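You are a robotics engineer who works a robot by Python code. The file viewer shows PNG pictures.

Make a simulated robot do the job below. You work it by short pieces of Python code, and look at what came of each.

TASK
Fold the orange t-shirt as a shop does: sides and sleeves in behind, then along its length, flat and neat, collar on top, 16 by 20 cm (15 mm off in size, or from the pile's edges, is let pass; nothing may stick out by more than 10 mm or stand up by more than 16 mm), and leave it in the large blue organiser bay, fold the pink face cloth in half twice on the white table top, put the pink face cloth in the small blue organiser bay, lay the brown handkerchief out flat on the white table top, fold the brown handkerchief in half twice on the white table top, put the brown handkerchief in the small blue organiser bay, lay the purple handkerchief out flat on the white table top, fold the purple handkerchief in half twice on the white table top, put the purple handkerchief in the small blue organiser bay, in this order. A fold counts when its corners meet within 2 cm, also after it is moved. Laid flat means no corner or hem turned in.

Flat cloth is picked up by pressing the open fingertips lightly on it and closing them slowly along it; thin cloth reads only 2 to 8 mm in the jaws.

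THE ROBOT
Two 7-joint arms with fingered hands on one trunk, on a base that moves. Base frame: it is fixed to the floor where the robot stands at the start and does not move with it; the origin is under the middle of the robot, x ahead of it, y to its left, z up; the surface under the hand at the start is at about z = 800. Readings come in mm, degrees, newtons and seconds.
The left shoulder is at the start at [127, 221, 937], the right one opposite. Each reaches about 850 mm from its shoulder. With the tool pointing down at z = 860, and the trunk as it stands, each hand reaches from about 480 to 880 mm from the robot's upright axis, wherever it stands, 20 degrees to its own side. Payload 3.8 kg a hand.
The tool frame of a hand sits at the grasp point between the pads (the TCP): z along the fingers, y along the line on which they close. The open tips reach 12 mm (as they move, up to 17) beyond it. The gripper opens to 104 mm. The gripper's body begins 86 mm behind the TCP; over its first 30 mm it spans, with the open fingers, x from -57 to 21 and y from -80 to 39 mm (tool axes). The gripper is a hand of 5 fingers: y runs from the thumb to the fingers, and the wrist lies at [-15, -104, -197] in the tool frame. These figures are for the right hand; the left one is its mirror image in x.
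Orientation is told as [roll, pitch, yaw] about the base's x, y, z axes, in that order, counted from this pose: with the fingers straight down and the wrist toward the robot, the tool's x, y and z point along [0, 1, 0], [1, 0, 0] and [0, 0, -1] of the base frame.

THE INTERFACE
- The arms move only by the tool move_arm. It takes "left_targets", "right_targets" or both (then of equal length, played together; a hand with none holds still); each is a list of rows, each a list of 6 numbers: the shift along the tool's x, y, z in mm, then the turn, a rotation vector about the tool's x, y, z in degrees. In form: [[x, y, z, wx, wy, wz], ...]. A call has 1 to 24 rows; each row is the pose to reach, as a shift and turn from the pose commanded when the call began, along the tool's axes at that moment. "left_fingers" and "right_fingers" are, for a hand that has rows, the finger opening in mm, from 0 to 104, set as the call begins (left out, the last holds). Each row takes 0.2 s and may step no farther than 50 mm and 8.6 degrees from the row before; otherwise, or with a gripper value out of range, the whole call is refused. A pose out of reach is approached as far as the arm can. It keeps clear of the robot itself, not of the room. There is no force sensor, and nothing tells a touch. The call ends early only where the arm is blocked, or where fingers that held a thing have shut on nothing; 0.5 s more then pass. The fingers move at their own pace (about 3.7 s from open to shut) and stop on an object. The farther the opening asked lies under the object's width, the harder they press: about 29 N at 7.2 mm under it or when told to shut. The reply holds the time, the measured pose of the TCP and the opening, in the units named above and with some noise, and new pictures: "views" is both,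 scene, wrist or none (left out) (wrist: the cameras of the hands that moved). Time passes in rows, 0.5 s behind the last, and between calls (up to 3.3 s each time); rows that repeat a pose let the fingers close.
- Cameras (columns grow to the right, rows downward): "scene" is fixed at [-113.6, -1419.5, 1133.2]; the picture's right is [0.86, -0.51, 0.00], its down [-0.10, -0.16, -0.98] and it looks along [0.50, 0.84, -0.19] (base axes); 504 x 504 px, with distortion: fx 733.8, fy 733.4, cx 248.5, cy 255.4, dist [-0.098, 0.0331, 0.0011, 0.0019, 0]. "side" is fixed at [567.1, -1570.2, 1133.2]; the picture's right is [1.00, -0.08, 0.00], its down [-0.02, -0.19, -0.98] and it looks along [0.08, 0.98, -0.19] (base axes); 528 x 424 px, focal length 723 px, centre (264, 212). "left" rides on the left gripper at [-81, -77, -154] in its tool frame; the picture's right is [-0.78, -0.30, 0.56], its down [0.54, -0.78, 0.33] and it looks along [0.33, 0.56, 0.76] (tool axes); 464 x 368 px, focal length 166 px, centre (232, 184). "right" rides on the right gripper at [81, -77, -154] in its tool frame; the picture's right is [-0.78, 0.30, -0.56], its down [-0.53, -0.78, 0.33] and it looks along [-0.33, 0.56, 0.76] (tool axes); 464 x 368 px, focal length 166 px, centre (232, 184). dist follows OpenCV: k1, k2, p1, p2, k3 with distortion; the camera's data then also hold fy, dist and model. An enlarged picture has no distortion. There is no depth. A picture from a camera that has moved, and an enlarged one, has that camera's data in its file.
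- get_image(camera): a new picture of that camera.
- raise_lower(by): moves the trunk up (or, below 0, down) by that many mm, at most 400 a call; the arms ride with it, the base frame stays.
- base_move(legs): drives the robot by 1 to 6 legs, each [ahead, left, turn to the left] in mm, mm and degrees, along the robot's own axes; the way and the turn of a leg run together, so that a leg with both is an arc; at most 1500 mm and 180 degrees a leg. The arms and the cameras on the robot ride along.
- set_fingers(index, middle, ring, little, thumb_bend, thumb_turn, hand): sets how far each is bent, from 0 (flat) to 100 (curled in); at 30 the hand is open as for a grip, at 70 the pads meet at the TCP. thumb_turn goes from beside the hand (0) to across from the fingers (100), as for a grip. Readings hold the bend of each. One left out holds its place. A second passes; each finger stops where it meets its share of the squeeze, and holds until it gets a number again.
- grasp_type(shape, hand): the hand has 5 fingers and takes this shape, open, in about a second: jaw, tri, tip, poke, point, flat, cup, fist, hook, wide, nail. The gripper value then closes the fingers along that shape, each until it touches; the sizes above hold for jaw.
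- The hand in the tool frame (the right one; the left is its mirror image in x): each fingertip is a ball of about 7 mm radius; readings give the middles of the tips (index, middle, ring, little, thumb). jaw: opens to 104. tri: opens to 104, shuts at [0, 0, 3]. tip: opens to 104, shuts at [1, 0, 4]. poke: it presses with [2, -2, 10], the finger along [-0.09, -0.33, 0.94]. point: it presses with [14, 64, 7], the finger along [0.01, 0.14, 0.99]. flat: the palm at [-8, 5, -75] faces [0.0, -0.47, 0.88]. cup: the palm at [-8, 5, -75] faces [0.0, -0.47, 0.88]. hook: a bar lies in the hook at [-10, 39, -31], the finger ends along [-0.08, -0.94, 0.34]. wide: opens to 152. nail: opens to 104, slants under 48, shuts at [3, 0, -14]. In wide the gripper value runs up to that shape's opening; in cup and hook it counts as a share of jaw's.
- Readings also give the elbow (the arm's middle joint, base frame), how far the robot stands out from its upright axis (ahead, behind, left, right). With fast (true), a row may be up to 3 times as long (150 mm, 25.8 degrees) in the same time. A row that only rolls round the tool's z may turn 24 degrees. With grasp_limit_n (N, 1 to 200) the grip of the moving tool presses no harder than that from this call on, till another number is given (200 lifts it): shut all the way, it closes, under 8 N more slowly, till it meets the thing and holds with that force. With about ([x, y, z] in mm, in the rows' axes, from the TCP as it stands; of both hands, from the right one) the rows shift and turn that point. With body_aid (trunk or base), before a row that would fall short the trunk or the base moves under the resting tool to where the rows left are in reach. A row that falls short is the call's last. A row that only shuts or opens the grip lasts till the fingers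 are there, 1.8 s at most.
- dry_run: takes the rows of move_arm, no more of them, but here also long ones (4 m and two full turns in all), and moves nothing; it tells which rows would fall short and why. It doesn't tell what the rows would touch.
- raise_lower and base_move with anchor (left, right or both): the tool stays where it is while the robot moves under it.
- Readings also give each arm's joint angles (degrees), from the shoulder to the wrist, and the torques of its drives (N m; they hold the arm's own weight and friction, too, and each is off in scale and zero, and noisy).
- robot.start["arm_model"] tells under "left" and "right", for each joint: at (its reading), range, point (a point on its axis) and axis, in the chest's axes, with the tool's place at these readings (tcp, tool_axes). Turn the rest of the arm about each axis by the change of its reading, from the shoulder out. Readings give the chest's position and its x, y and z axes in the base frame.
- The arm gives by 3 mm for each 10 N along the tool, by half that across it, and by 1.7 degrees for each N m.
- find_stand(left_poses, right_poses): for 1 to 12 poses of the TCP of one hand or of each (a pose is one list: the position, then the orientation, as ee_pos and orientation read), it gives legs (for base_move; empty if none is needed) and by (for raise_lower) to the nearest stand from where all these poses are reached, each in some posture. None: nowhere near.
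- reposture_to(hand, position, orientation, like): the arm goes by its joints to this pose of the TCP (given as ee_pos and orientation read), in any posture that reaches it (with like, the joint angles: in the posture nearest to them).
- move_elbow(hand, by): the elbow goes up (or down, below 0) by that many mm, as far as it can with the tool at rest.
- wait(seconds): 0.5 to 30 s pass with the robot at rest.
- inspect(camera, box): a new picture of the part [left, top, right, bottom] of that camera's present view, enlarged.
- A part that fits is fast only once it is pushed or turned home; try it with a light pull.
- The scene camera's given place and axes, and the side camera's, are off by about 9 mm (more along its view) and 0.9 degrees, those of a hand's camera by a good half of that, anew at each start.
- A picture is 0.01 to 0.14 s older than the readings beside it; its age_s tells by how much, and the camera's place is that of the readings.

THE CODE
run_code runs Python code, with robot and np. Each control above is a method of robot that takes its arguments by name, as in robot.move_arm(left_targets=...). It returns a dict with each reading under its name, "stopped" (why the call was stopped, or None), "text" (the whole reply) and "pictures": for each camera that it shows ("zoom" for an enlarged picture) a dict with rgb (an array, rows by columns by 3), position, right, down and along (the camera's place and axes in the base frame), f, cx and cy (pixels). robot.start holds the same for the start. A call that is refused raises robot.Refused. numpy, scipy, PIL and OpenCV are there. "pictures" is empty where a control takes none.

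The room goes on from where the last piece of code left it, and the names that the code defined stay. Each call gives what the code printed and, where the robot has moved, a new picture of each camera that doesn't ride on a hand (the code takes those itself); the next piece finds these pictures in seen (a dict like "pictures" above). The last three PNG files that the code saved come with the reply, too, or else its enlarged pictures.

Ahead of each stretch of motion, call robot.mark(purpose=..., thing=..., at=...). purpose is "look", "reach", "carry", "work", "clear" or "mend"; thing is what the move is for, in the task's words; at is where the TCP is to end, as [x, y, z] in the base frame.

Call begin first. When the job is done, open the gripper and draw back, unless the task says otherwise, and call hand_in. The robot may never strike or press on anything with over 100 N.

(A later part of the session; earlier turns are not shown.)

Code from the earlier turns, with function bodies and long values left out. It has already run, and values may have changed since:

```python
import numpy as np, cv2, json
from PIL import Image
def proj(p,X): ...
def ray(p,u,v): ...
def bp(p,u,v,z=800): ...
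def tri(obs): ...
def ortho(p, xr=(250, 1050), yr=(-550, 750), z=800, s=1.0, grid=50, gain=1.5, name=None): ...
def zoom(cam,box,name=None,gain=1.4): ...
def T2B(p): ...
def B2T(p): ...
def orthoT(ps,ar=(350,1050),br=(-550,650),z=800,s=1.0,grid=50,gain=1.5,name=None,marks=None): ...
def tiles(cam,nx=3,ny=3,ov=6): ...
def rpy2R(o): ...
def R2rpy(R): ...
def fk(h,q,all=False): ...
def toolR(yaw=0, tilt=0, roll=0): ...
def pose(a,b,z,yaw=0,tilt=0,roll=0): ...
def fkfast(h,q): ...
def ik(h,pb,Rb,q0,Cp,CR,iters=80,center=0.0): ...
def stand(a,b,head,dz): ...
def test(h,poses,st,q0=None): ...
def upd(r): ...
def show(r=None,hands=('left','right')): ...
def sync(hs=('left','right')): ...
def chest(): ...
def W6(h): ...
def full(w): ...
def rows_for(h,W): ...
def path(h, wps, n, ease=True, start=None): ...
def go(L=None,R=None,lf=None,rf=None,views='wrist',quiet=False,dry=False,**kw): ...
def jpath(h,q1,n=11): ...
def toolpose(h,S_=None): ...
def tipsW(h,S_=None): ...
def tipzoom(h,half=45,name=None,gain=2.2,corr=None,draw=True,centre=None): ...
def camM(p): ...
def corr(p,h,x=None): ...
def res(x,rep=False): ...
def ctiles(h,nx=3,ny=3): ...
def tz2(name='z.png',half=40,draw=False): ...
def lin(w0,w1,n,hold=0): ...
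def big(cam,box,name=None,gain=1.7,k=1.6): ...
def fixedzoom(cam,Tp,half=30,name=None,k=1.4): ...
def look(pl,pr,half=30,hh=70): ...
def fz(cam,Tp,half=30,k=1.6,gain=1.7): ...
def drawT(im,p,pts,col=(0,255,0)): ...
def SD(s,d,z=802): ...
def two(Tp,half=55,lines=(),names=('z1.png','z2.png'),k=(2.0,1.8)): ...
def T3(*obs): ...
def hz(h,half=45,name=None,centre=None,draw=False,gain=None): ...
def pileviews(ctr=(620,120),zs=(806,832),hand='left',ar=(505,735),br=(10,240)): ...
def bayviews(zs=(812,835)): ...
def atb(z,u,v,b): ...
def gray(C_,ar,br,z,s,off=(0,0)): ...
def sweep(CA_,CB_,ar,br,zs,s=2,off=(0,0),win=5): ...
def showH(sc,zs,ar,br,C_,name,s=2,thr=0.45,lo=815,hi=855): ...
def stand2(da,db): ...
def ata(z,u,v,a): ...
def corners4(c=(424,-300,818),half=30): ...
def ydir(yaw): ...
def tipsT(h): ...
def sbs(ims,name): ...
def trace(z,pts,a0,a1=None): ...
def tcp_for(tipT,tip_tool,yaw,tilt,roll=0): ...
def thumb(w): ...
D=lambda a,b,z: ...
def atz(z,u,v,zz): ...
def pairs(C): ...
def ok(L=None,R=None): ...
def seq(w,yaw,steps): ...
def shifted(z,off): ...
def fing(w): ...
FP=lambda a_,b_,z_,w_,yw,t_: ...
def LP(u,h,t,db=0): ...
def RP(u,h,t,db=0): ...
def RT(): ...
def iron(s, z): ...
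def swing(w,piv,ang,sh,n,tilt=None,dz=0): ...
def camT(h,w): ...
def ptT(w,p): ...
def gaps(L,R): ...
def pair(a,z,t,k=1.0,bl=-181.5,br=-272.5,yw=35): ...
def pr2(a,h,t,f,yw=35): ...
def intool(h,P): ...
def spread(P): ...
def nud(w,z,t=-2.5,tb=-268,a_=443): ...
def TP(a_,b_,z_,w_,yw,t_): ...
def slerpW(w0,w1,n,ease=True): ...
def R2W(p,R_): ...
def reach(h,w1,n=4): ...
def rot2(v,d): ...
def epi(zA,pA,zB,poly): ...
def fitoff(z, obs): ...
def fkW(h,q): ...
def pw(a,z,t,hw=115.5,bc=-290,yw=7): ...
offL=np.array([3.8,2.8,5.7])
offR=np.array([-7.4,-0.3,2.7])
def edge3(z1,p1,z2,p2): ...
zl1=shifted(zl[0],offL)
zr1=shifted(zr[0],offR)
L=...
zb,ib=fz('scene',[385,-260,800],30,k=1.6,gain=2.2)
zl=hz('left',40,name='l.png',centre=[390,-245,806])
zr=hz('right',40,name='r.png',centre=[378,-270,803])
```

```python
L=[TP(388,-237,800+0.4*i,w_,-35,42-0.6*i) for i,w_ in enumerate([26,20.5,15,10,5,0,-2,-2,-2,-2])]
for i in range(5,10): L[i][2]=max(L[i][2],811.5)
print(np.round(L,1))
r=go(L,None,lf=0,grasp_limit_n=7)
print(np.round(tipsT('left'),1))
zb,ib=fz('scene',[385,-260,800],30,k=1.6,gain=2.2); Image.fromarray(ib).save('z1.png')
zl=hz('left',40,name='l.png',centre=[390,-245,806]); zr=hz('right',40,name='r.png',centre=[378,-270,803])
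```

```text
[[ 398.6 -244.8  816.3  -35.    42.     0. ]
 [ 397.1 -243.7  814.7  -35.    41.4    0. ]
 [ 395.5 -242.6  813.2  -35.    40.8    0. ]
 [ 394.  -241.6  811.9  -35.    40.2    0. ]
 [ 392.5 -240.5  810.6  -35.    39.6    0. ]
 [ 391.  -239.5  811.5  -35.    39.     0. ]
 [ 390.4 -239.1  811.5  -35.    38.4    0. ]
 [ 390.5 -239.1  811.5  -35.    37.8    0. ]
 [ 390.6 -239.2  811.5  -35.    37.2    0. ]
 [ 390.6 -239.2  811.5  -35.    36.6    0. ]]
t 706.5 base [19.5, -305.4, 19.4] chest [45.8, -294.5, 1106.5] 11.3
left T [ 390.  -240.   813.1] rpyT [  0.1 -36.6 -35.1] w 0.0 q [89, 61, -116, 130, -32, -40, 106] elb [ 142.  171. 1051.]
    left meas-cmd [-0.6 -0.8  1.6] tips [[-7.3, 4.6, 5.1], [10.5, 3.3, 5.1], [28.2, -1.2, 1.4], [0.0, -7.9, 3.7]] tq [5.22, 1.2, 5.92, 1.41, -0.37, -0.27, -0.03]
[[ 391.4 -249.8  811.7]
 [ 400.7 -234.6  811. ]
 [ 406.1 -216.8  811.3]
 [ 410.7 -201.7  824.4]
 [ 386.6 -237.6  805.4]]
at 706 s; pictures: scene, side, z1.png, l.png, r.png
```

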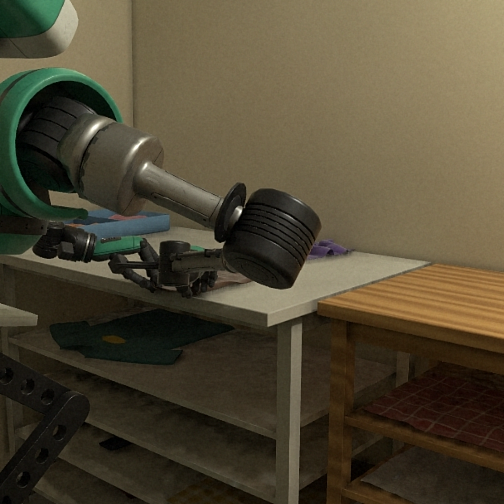

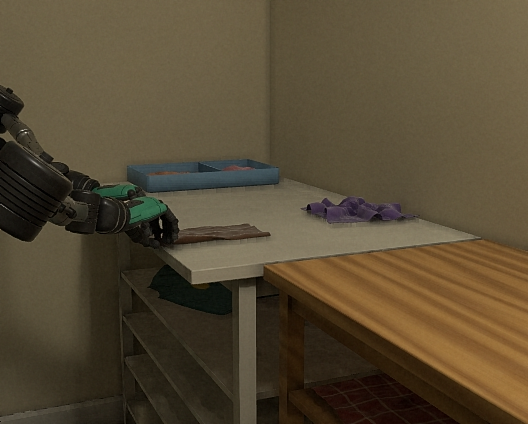

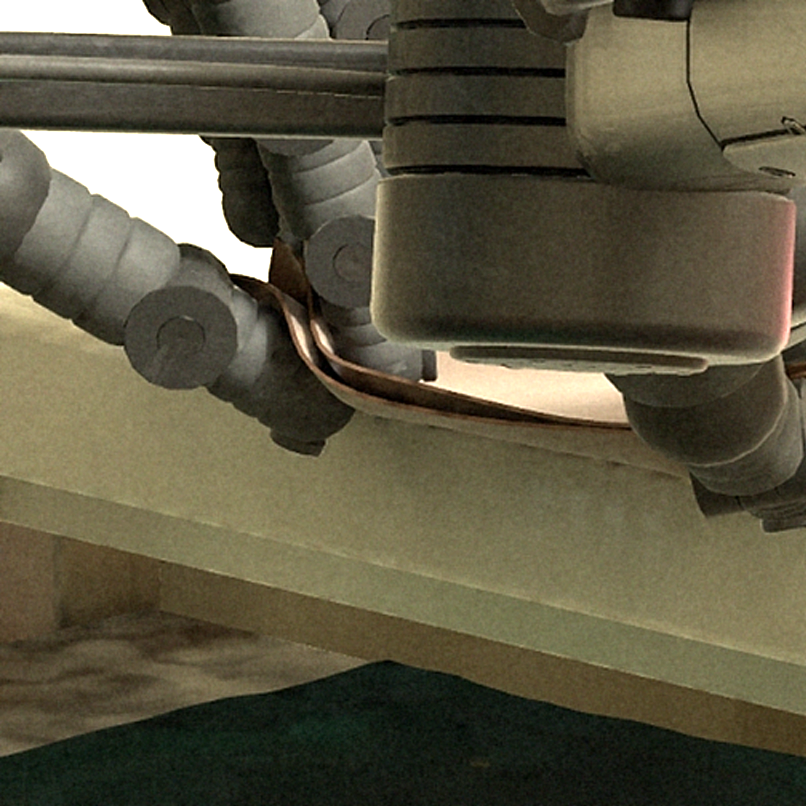

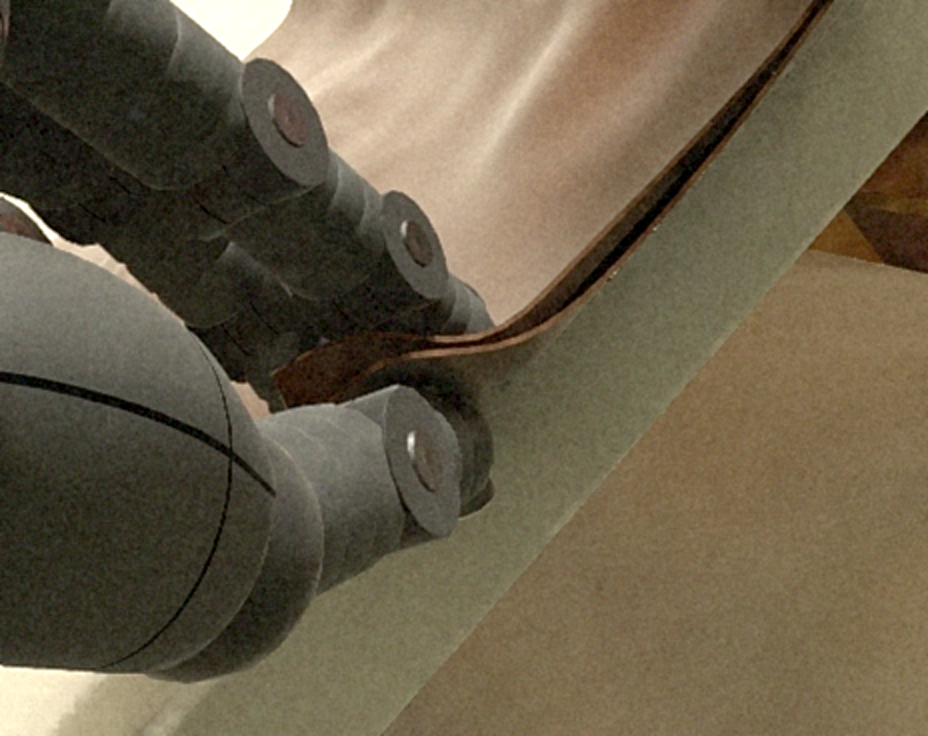

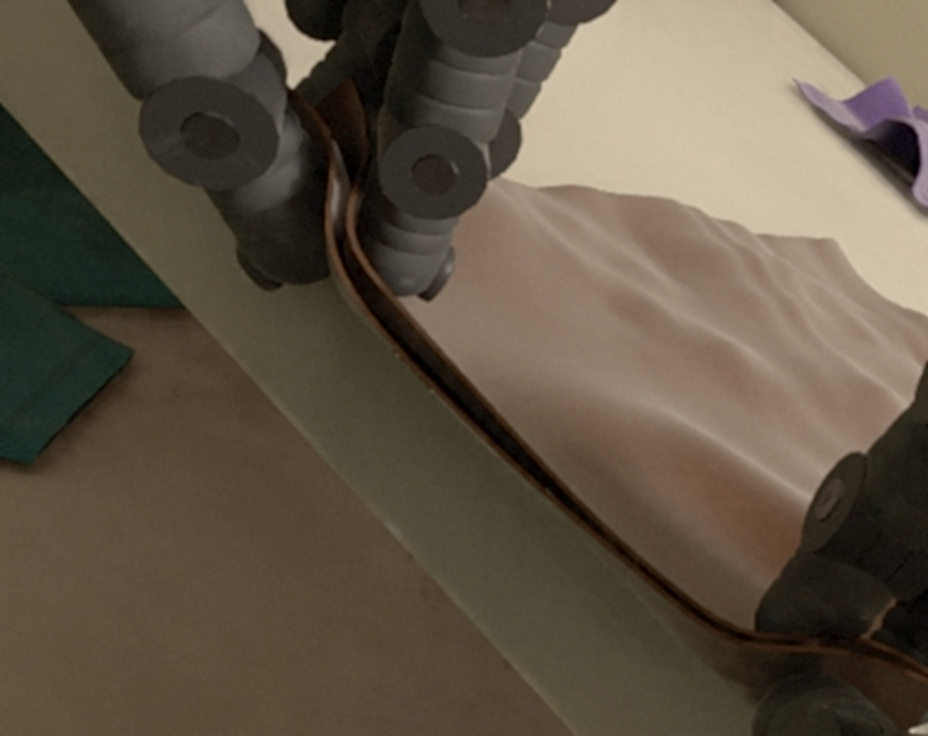

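```python
def p2(a,z,t,bl=-239.2,br=-337.8,yw=35,da=5.0,dz=2.0): return [a+da,bl,z+dz,-yw,t,0],[a-da,br,z-dz,yw,t,0]
robot.mark(purpose="work",thing="brown handkerchief",at=T2B([405,-288,1056]).tolist())
wp=[p2(387,825,36),p2(396,880,33),p2(404,970,28),p2(407,1056,25)]
L=path('left',[w[0] for w in wp],15); R=path('right',[w[1] for w in wp],15)
print(ok(L,R),gaps(L,R))
r=go(L,R)
zs,zc=two([410,-288,925],half=105,k=(1.9,1.7))
```

```text
(True, 'every row is in reach\nleft fingertips at the last pose, as now bent (base frame): [[472.0, -102.0, 1056.0], [475.0, -84.0, 1055.0], [474.0, -66.0, 1057.0], [476') [69, 69, 69, 69, 68, 68, 68, 68, 68, 68, 68, 68, 67, 67, 67]
t 710.0 base [19.5, -305.4, 19.4] chest [46.1, -294.3, 1105.3] 11.4
left T [ 411.3 -240.3 1058.7] rpyT [  0.2 -25.2 -35. ] w 0.0 q [146, 58, -118, 132, 65, -37, 59] elb [ 118.  164. 1212.]
right T [ 400.6 -337.3 1054.4] rpyT [ -0.1 -25.2  35.2] w 10.7 q [105, 61, -75, 135, 60, -56, 50] elb [ 156. -755. 1116.]
    left meas-cmd [-0.7 -1.1  0.7] tips [[-7.3, 4.6, 5.1], [11.3, 1.9, 4.6], [28.2, -1.2, 1.4], [0.0, -7.9, 3.7]] tq [7.05, -2.49, 8.63, -2.88, -0.7, 0.25, 0.0]
    right meas-cmd [-1.4  0.5  0.4] tips [[5.2, 8.6, 2.1], [-10.9, 9.5, 2.1], [-27.0, 5.7, -0.9], [-0.2, -6.4, 0.0]] tq [8.94, 0.97, 9.29, -2.21, -0.89, 0.73, 0.06]
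at 711 s; pictures: scene, side, z1.png, z2.png
```

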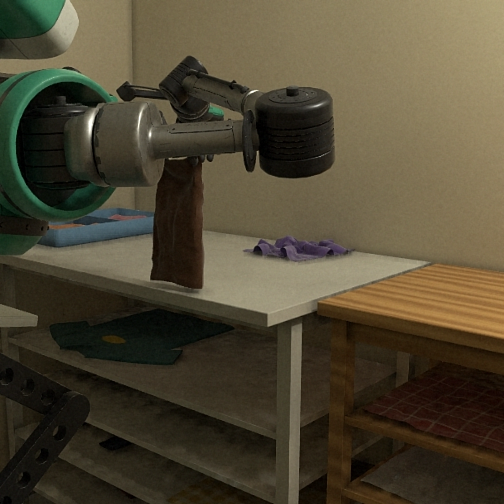

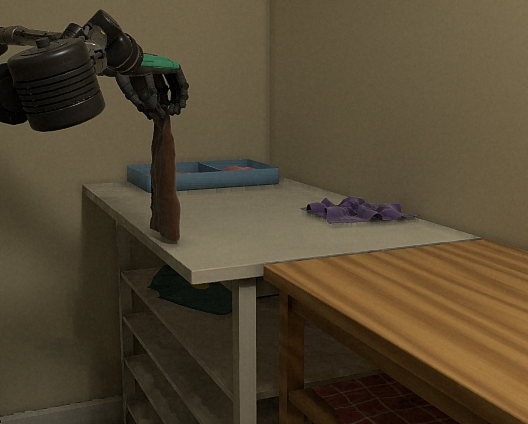

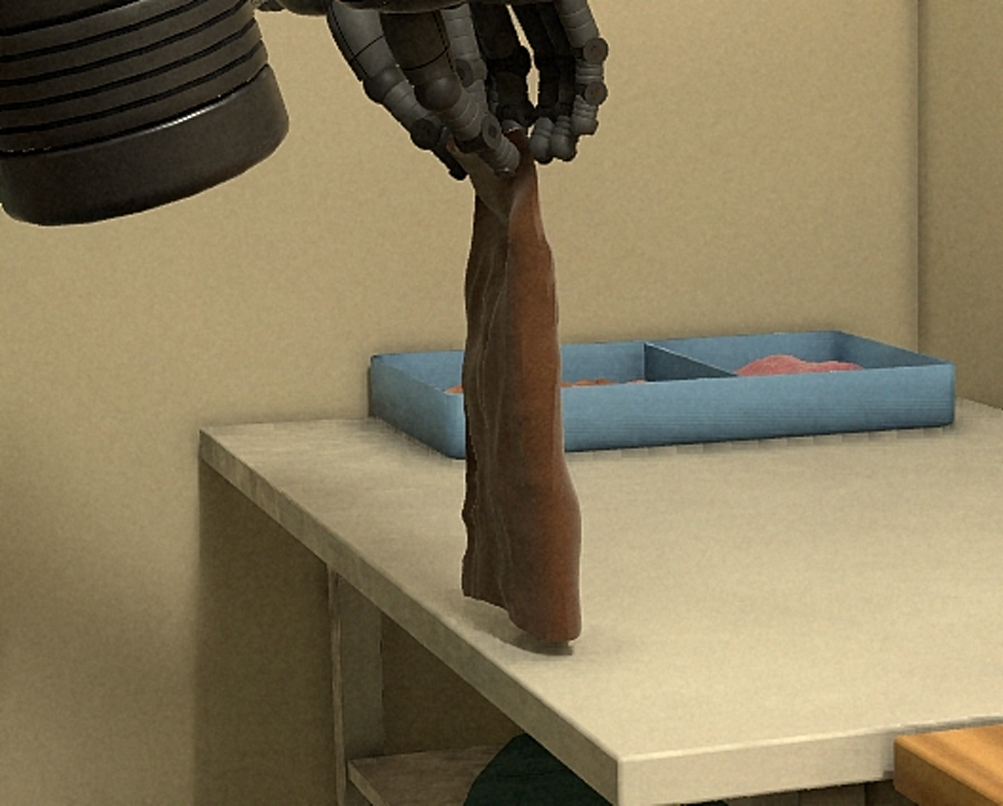

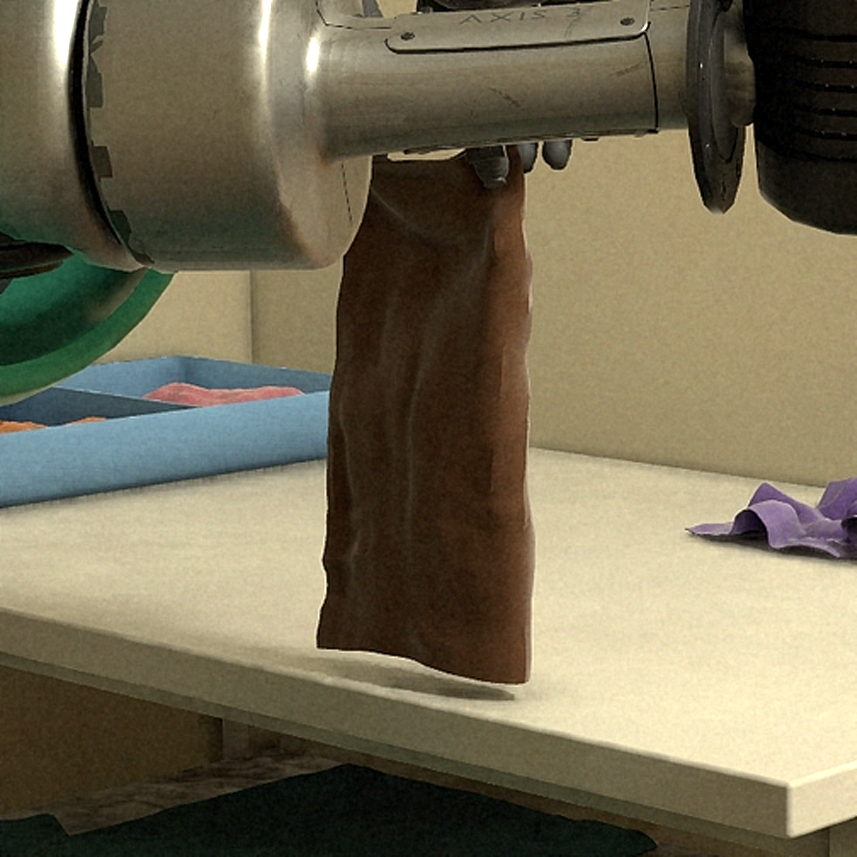

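```python
T3((zs,463,595),(zc,317,648)); T3((zs,565,640),(zc,524,683))
za,ia=fz('side',[415,-285,820],24,k=1.6,gain=2.6); zb,ib=fz('scene',[415,-285,820],36,k=1.4,gain=2.6)
sbs([ia,ib],'z1.png')
zl=hz('left',50,name='l.png',centre=[415,-260,900]); zr=hz('right',50,name='r.png',centre=[405,-310,900])
```

```text
[ 406.7 -206.9  808.1] [array([-0.1, -0.5]), array([0.2, 0.5])]
[ 426.6 -332.5  806.9] [array([-0.2,  0.6]), array([ 0.2, -0.8])]
at 711 s; pictures: z1.png, l.png, r.png
```

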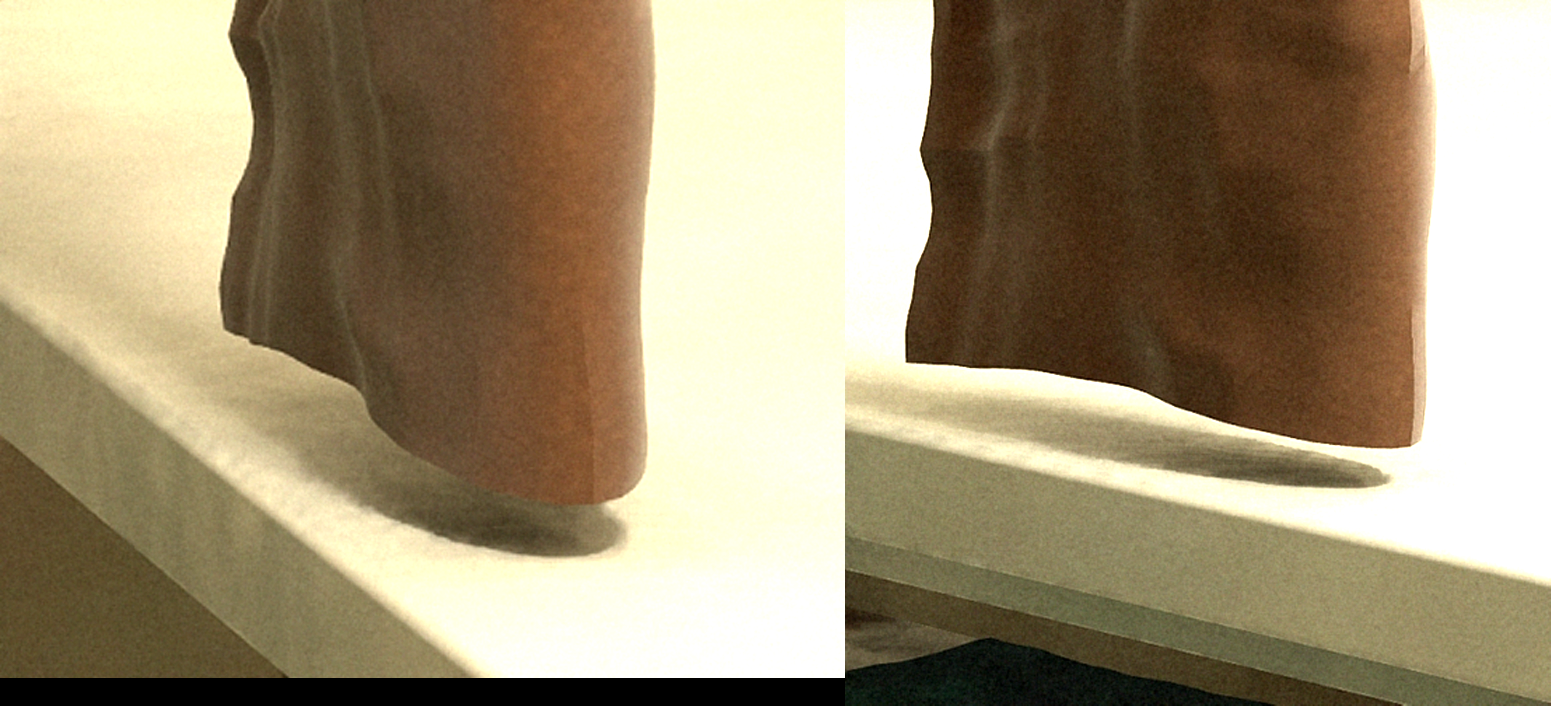

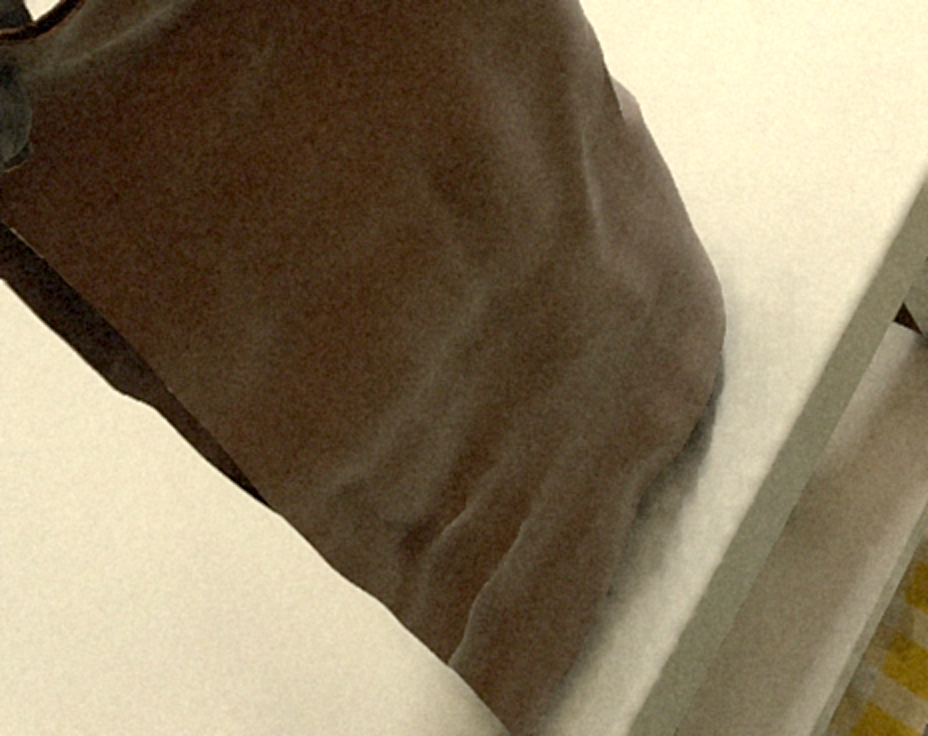

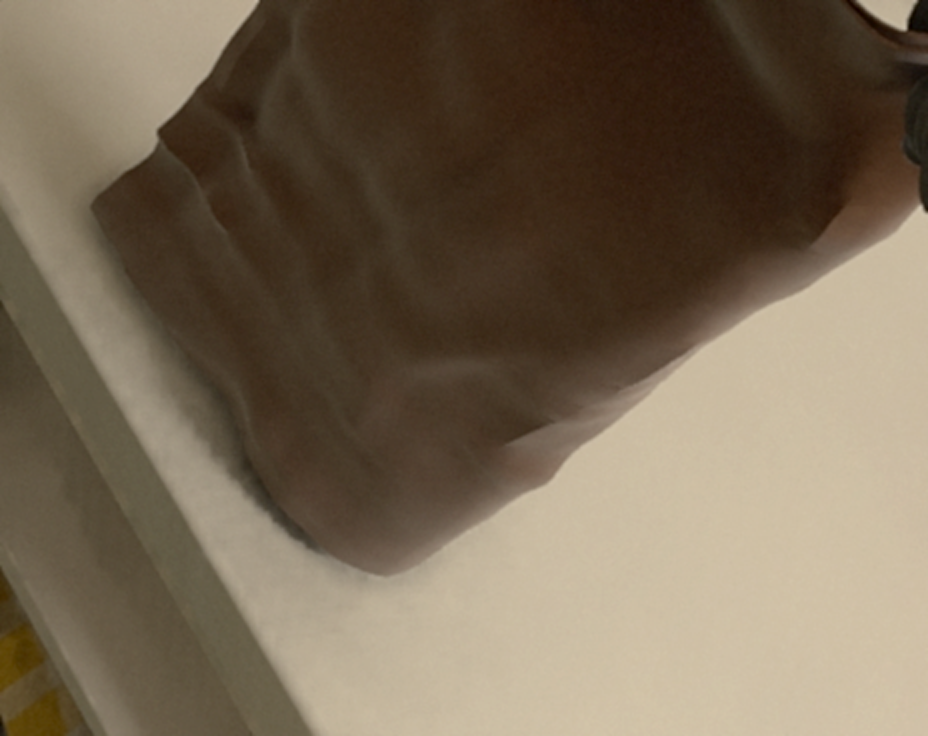

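```python
B_=T3((za,224,328),(zb,906-845,362))
zr1=shifted(zr[0],offR); T3((zr1,91/2,207/2),(zb,906-845,362)); T3((zr1,91/2,207/2),(za,224,328))
print('kink',T3((za,229,36),(zb,920-845,150)), T3((zr1,157/2,133/2),(zb,920-845,150)))
for u,v in [(318,600),(325,500),(330,400),(338,300),(345,250)]: print('left edge',ata(zc,u,v,408).round(1))
for u,v in [(530,660),(533,550),(529,400),(530,280),(524,180)]: print('right edge',ata(zc,u,v,425).round(1),ata(zc,u,v,415).round(1))
z3,i3=fz('side',[408,-285,1052],22,k=1.6,gain=2.6)
Image.fromarray(i3).save('z1.png')
zl=hz('left',40,name='l.png',centre=[410,-262,1058]); zr=hz('right',50,name='r.png',centre=[403,-290,1055])
```

```text
[ 404.5 -207.2  808.3] [array([-0.4, -1.6]), array([0.6, 0.9])]
[ 406.2 -205.3  807.9] [array([-0.2,  0.1]), array([ 0.7, -0.1])]
[ 405.6 -205.3  807.9] [array([-1.6,  0.6]), array([ 3.5, -1.9])]
[ 405.6 -211.7  853.6] [array([-0.4, -2.2]), array([0.6, 1.4])]
[ 406.  -211.4  853.8] [array([-0.3,  0. ]), array([ 1. , -0.1])]
kink [ 405.58276578 -211.72296258  853.61372829] [ 405.98478769 -211.40887015  853.82749926]
left edge [ 408.  -206.9  832.8]
left edge [ 408.  -213.7  884.5]
left edge [ 408.  -218.8  935.1]
left edge [ 408. -226.  985.]
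left edge [ 408.  -231.7 1009.7]
right edge [ 425.  -338.3  819. ] [ 415.  -348.   822.2]
right edge [ 425.  -340.8  872.9] [ 415.  -350.5  875.6]
right edge [ 425.  -338.9  944.6] [ 415.  -348.6  946.5]
right edge [ 425.  -340.1 1001.2] [ 415.  -349.8 1002.5]
right edge [ 425.  -336.6 1047.4] [ 415.  -346.4 1048.3]
at 711 s; pictures: z1.png, l.png, r.png
```

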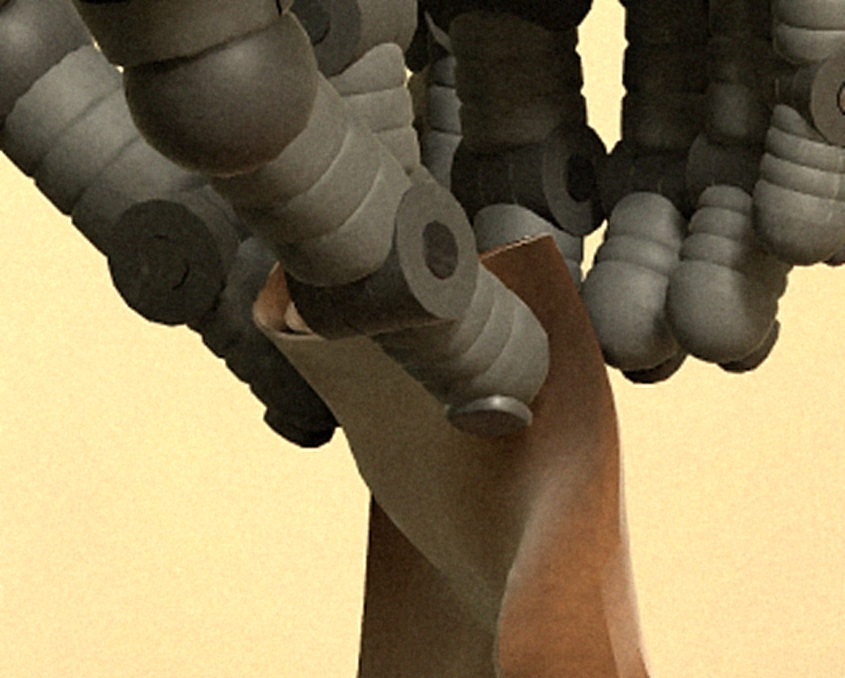

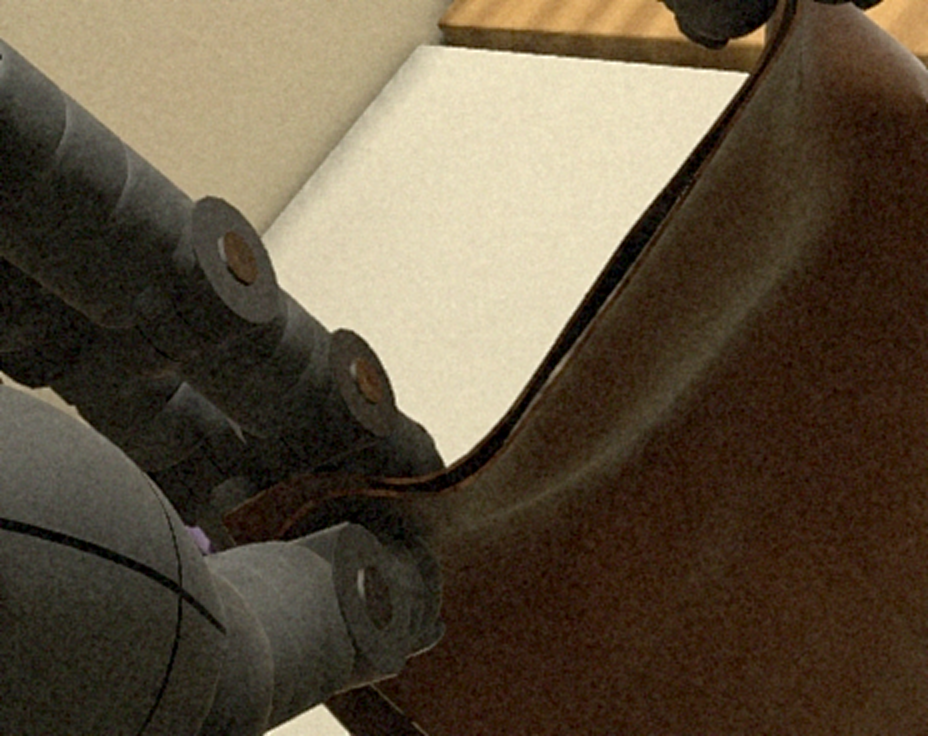

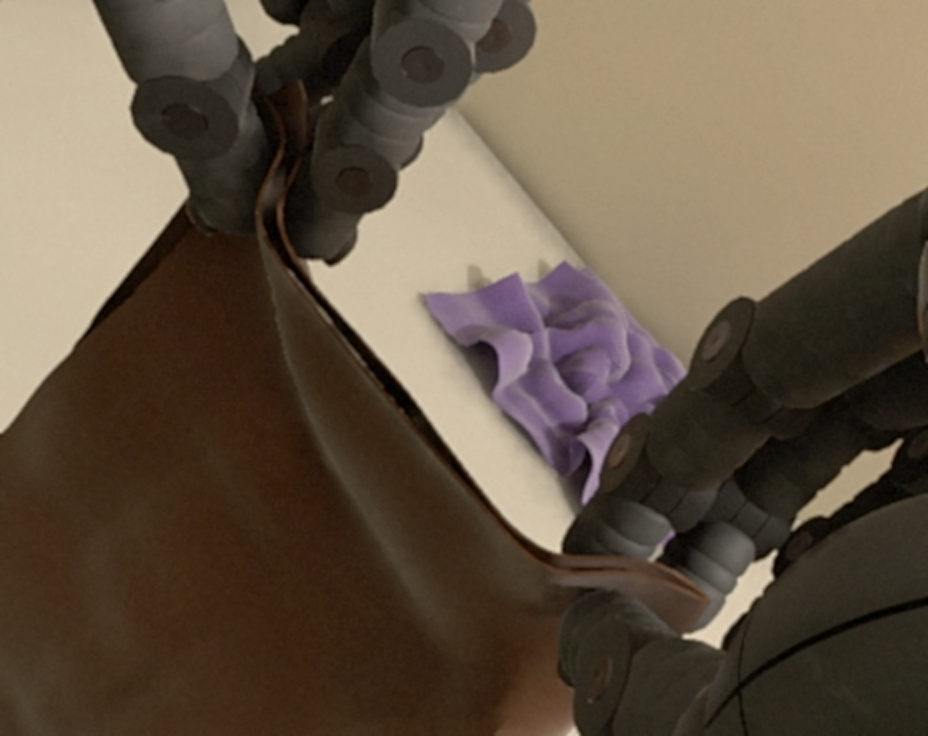

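```python
zl=hz('left',62,name='l.png',centre=[412,-215,930],gain=3.2); zr=hz('right',50,name='r.png',centre=[403,-222,930],gain=3.0)
print(B2T(zl[0]['position']),B2T(zr[0]['position']))
```

```text
[ 256.4572886  -230.38546508 1166.22851942] [ 240.59631728 -349.70455266 1164.74093693]
at 711 s; pictures: l.png, r.png
```

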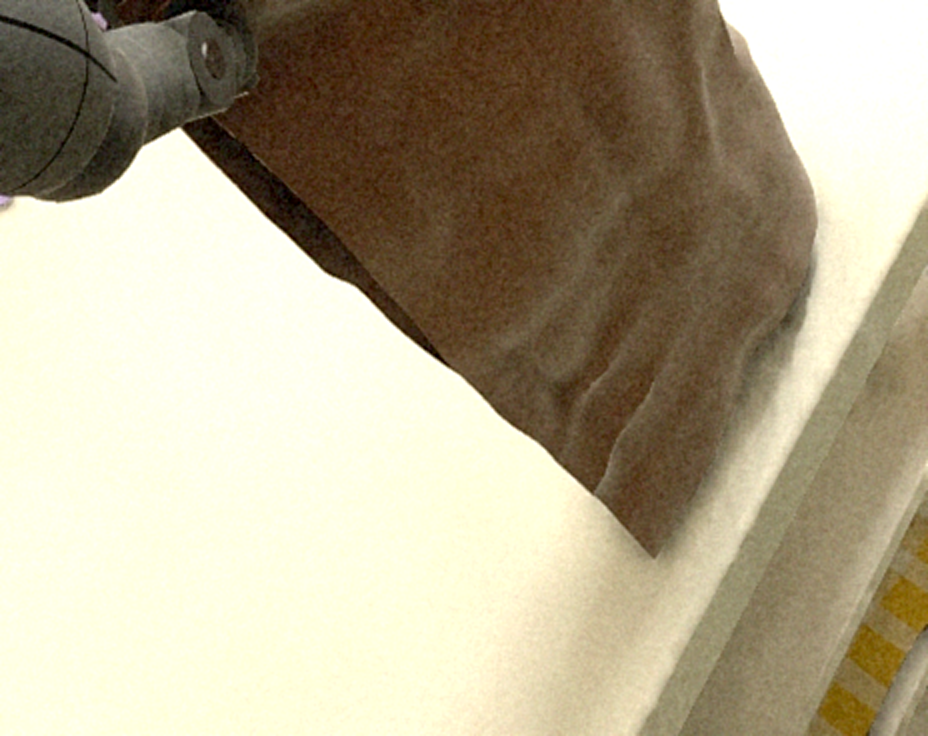

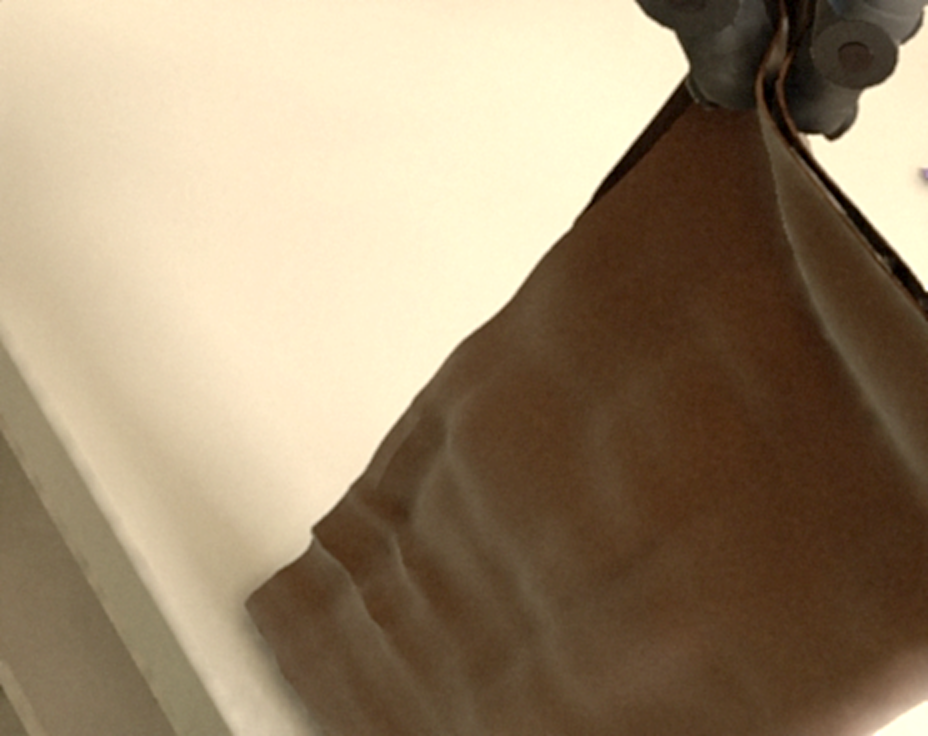

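```python
zl1=shifted(zl[0],offL)
print('B edge'); 
for u,v in [(216,118),(270,172),(330,232),(385,293),(445,362),(540,445),(600,497),(655,558)]: print(ata(zl1,u/2,v/2,407).round(1))
print('C edge')
for u,v in [(182,128),(250,200),(325,272),(355,287),(400,330),(445,362)]: print(ata(zl1,u/2,v/2,412).round(1),ata(zl1,u/2,v/2,422).round(1))
```

```text
B edge
[ 407.  -229.7 1034.1]
[ 407.  -227.9 1014.7]
[ 407.  -225.6  991. ]
[ 407.  -222.3  965.9]
[ 407.  -217.9  935. ]
[ 407.  -215.   883.7]
[ 407.  -212.9  845.9]
[ 407.  -207.6  802.7]
C edge
[ 412.  -224.1 1035.3] [ 422.  -223.5 1027.4]
[ 412.  -220.8 1010. ] [ 422.  -220.  1000.5]
[ 412.  -217.9  979.8] [ 422.  -217.   968.4]
[ 412.  -219.1  969.1] [ 422.  -218.2  957.1]
[ 412.  -217.3  948.1] [ 422.  -216.3  934.8]
[ 412.  -217.4  927.7] [ 422.  -216.4  913. ]
at 711 s; pictures: none, as the robot has not moved
```

```python
robot.mark(purpose="work",thing="brown handkerchief",at=T2B([606,-288,905]).tolist())
wp=[p2(440,1035,24),p2(492,992,22),p2(550,943,19),p2(590,914,17),p2(606,905,16)]
L=path('left',[w[0] for w in wp],18); R=path('right',[w[1] for w in wp],18)
print(ok(L,R),gaps(L,R))
r=go(L,R)
zs,zc=two([510,-285,840],half=75,k=(1.9,1.7))
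tl=ctiles('left'); tr=ctiles('right')
i1=orthoT(tl,(380,680),(-400,-170),z=806,s=2.6,grid=20,gain=2.4)
i2=orthoT(tr,(380,680),(-400,-170),z=801,s=2.6,grid=20,gain=2.0)
sbs([i1,i2],'o.png')
```

```text
(True, 'every row is in reach\nleft fingertips at the last pose, as now bent (base frame): [[659.0, -37.0, 904.0], [662.0, -18.0, 903.0], [662.0, -1.0, 906.0], [666.0, 1') [67, 67, 67, 66, 66, 65, 65, 64, 63, 62, 62, 61, 60, 59, 59, 58, 58, 57]
t 714.9 base [19.5, -305.4, 19.4] chest [46.5, -294.3, 1104.5] 11.5
left T [ 610.2 -240.   907.4] rpyT [  0.1 -16.1 -34.8] w 0.0 q [119, 30, -121, 81, 90, -20, 24] elb [ 242.   54. 1163.]
right T [ 600.  -337.   903.9] rpyT [  0.  -16.2  35. ] w 10.7 q [96, 37, -88, 84, 68, -37, 22] elb [ 240. -663. 1075.]
    left meas-cmd [-0.8 -0.8  0.4] tips [[-7.3, 4.6, 5.1], [11.3, 1.9, 4.6], [28.2, -1.2, 1.4], [0.0, -7.9, 3.7]] tq [11.93, -0.1, 8.73, -2.3, -0.33, 0.65, 0.02]
    right meas-cmd [-1.   0.8  0.9] tips [[5.2, 8.6, 2.1], [-10.9, 9.5, 2.1], [-27.0, 5.7, -0.9], [-0.2, -6.4, 0.0]] tq [14.41, 2.05, 10.76, 0.85, -0.37, 0.9, 0.13]
at 715 s; pictures: scene, side, z1.png, z2.png, o.png
```

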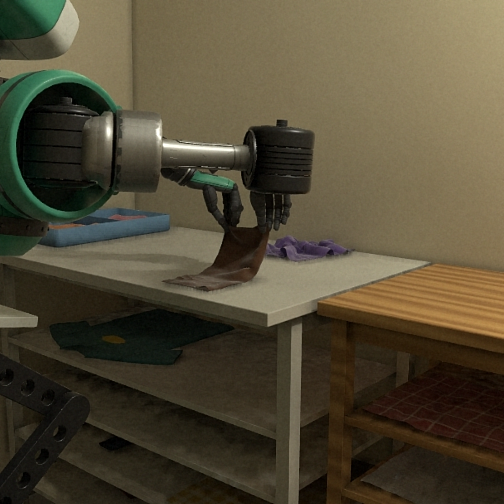

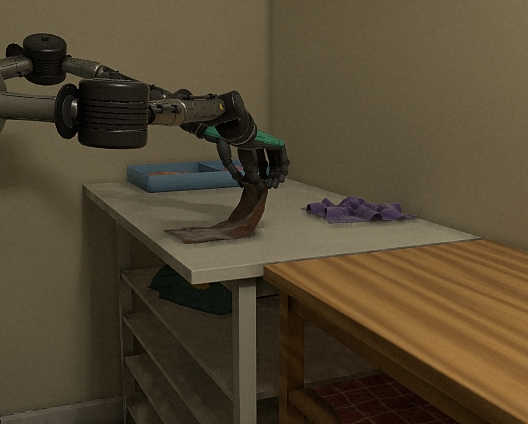

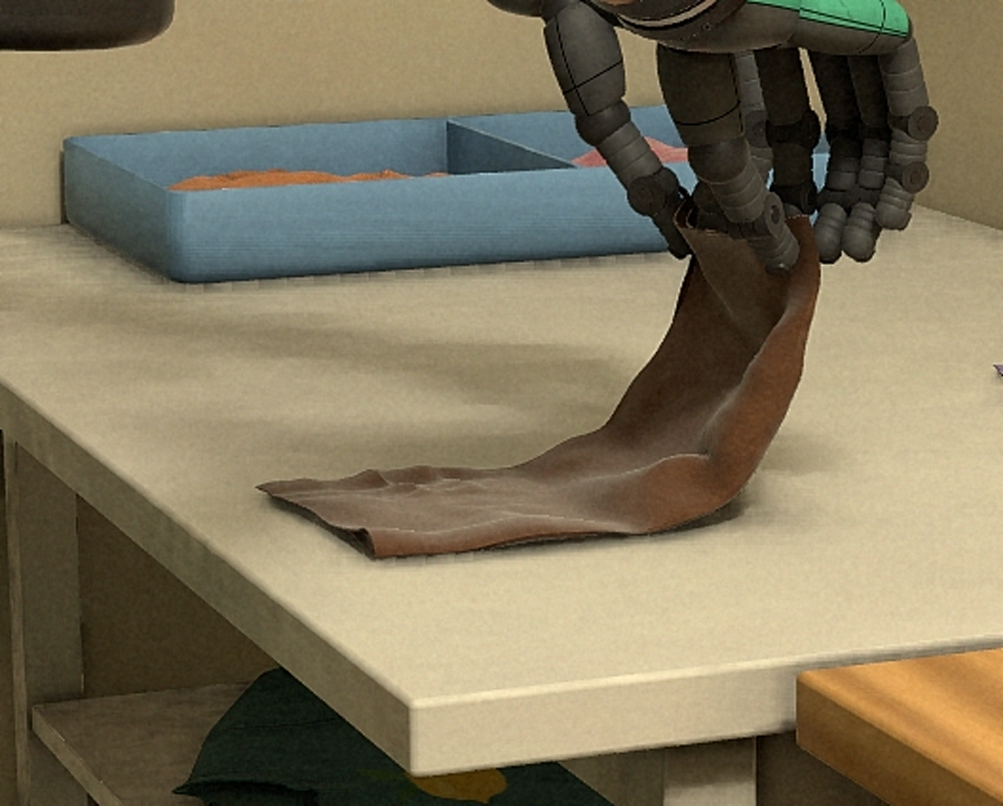

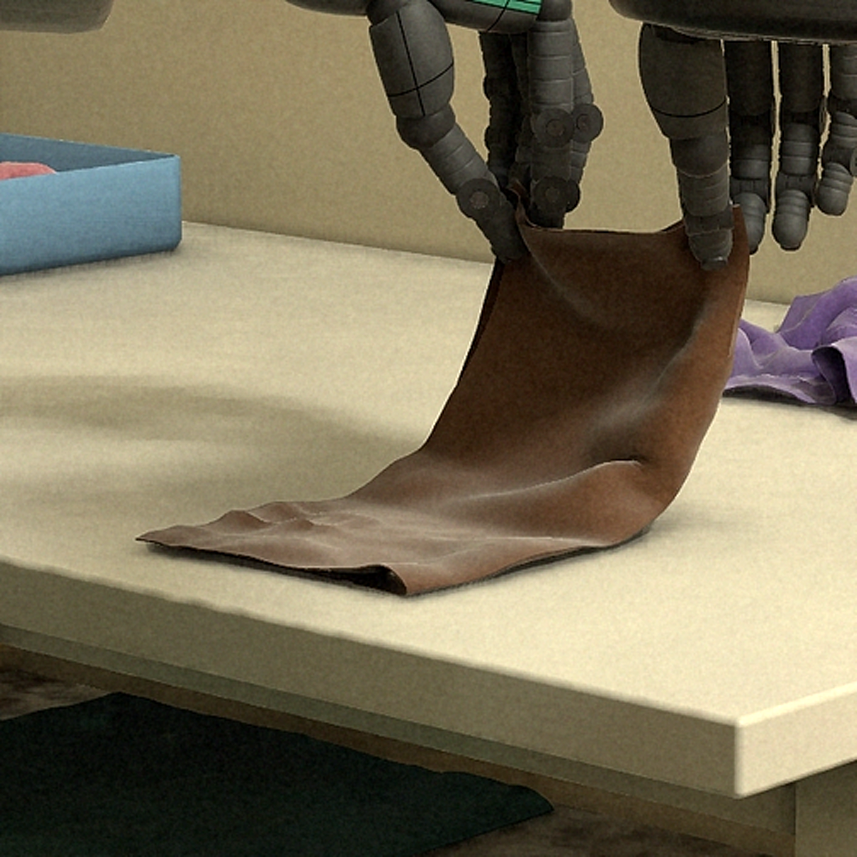

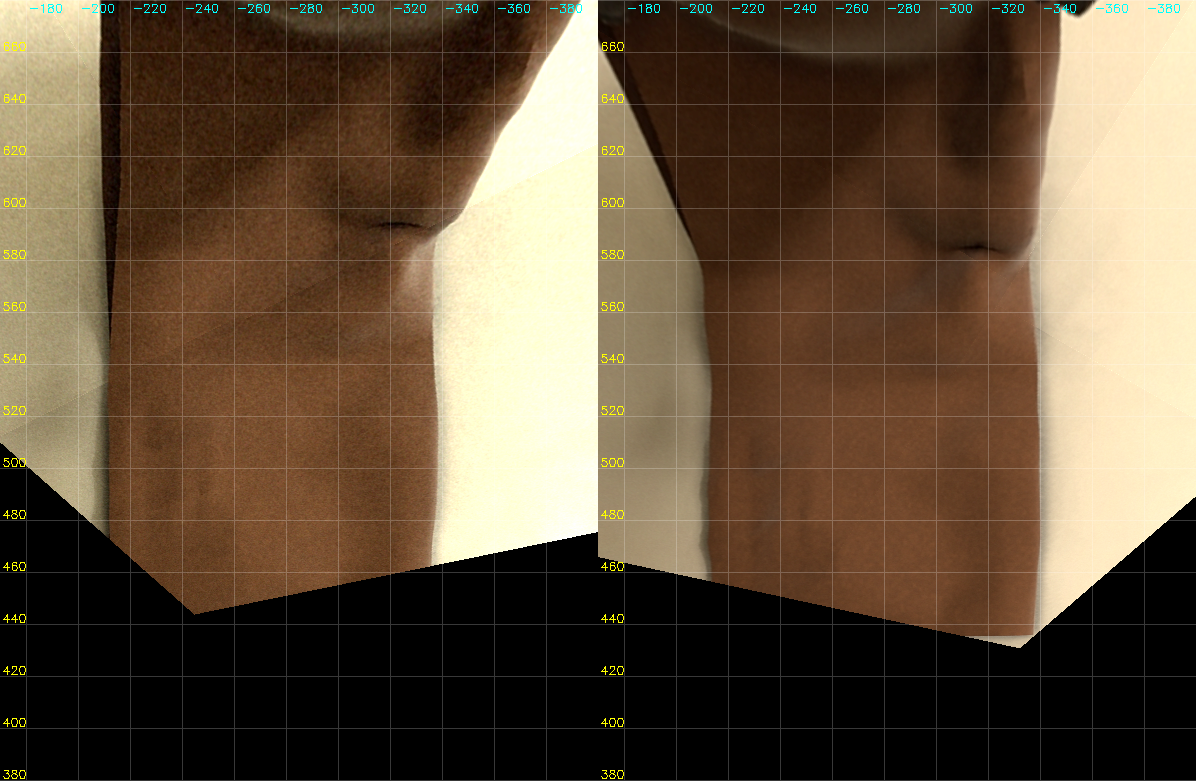

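```python
B_=T3((zs,256,488),(zc,136,539)); F_=T3((zs,374,557),(zc,407,594))
za,ia=fz('side',B_+[10,-25,0],13,k=1.6,gain=2.6); zb,ib=fz('scene',B_+[10,-20,0],18,k=1.6,gain=2.6)
sbs([ia,ib],'z1.png')
# held corners
z3,i3=fz('side',[606,-285,905],18,k=1.6,gain=2.6); z4,i4=fz('scene',[606,-288,905],32,k=1.9,gain=2.6)
sbs([i3,i4],'z2.png')
zr=hz('right',45,name='r.png',centre=[603,-285,908],gain=2.6)
```

```text
[ 430.5 -213.2  801.5] [array([-0.1, -1.1]), array([0.4, 1.1])]
[ 438.7 -340.4  800.2] [array([-0.2, -0.5]), array([0.3, 0.4])]
at 715 s; pictures: z1.png, z2.png, r.png
```

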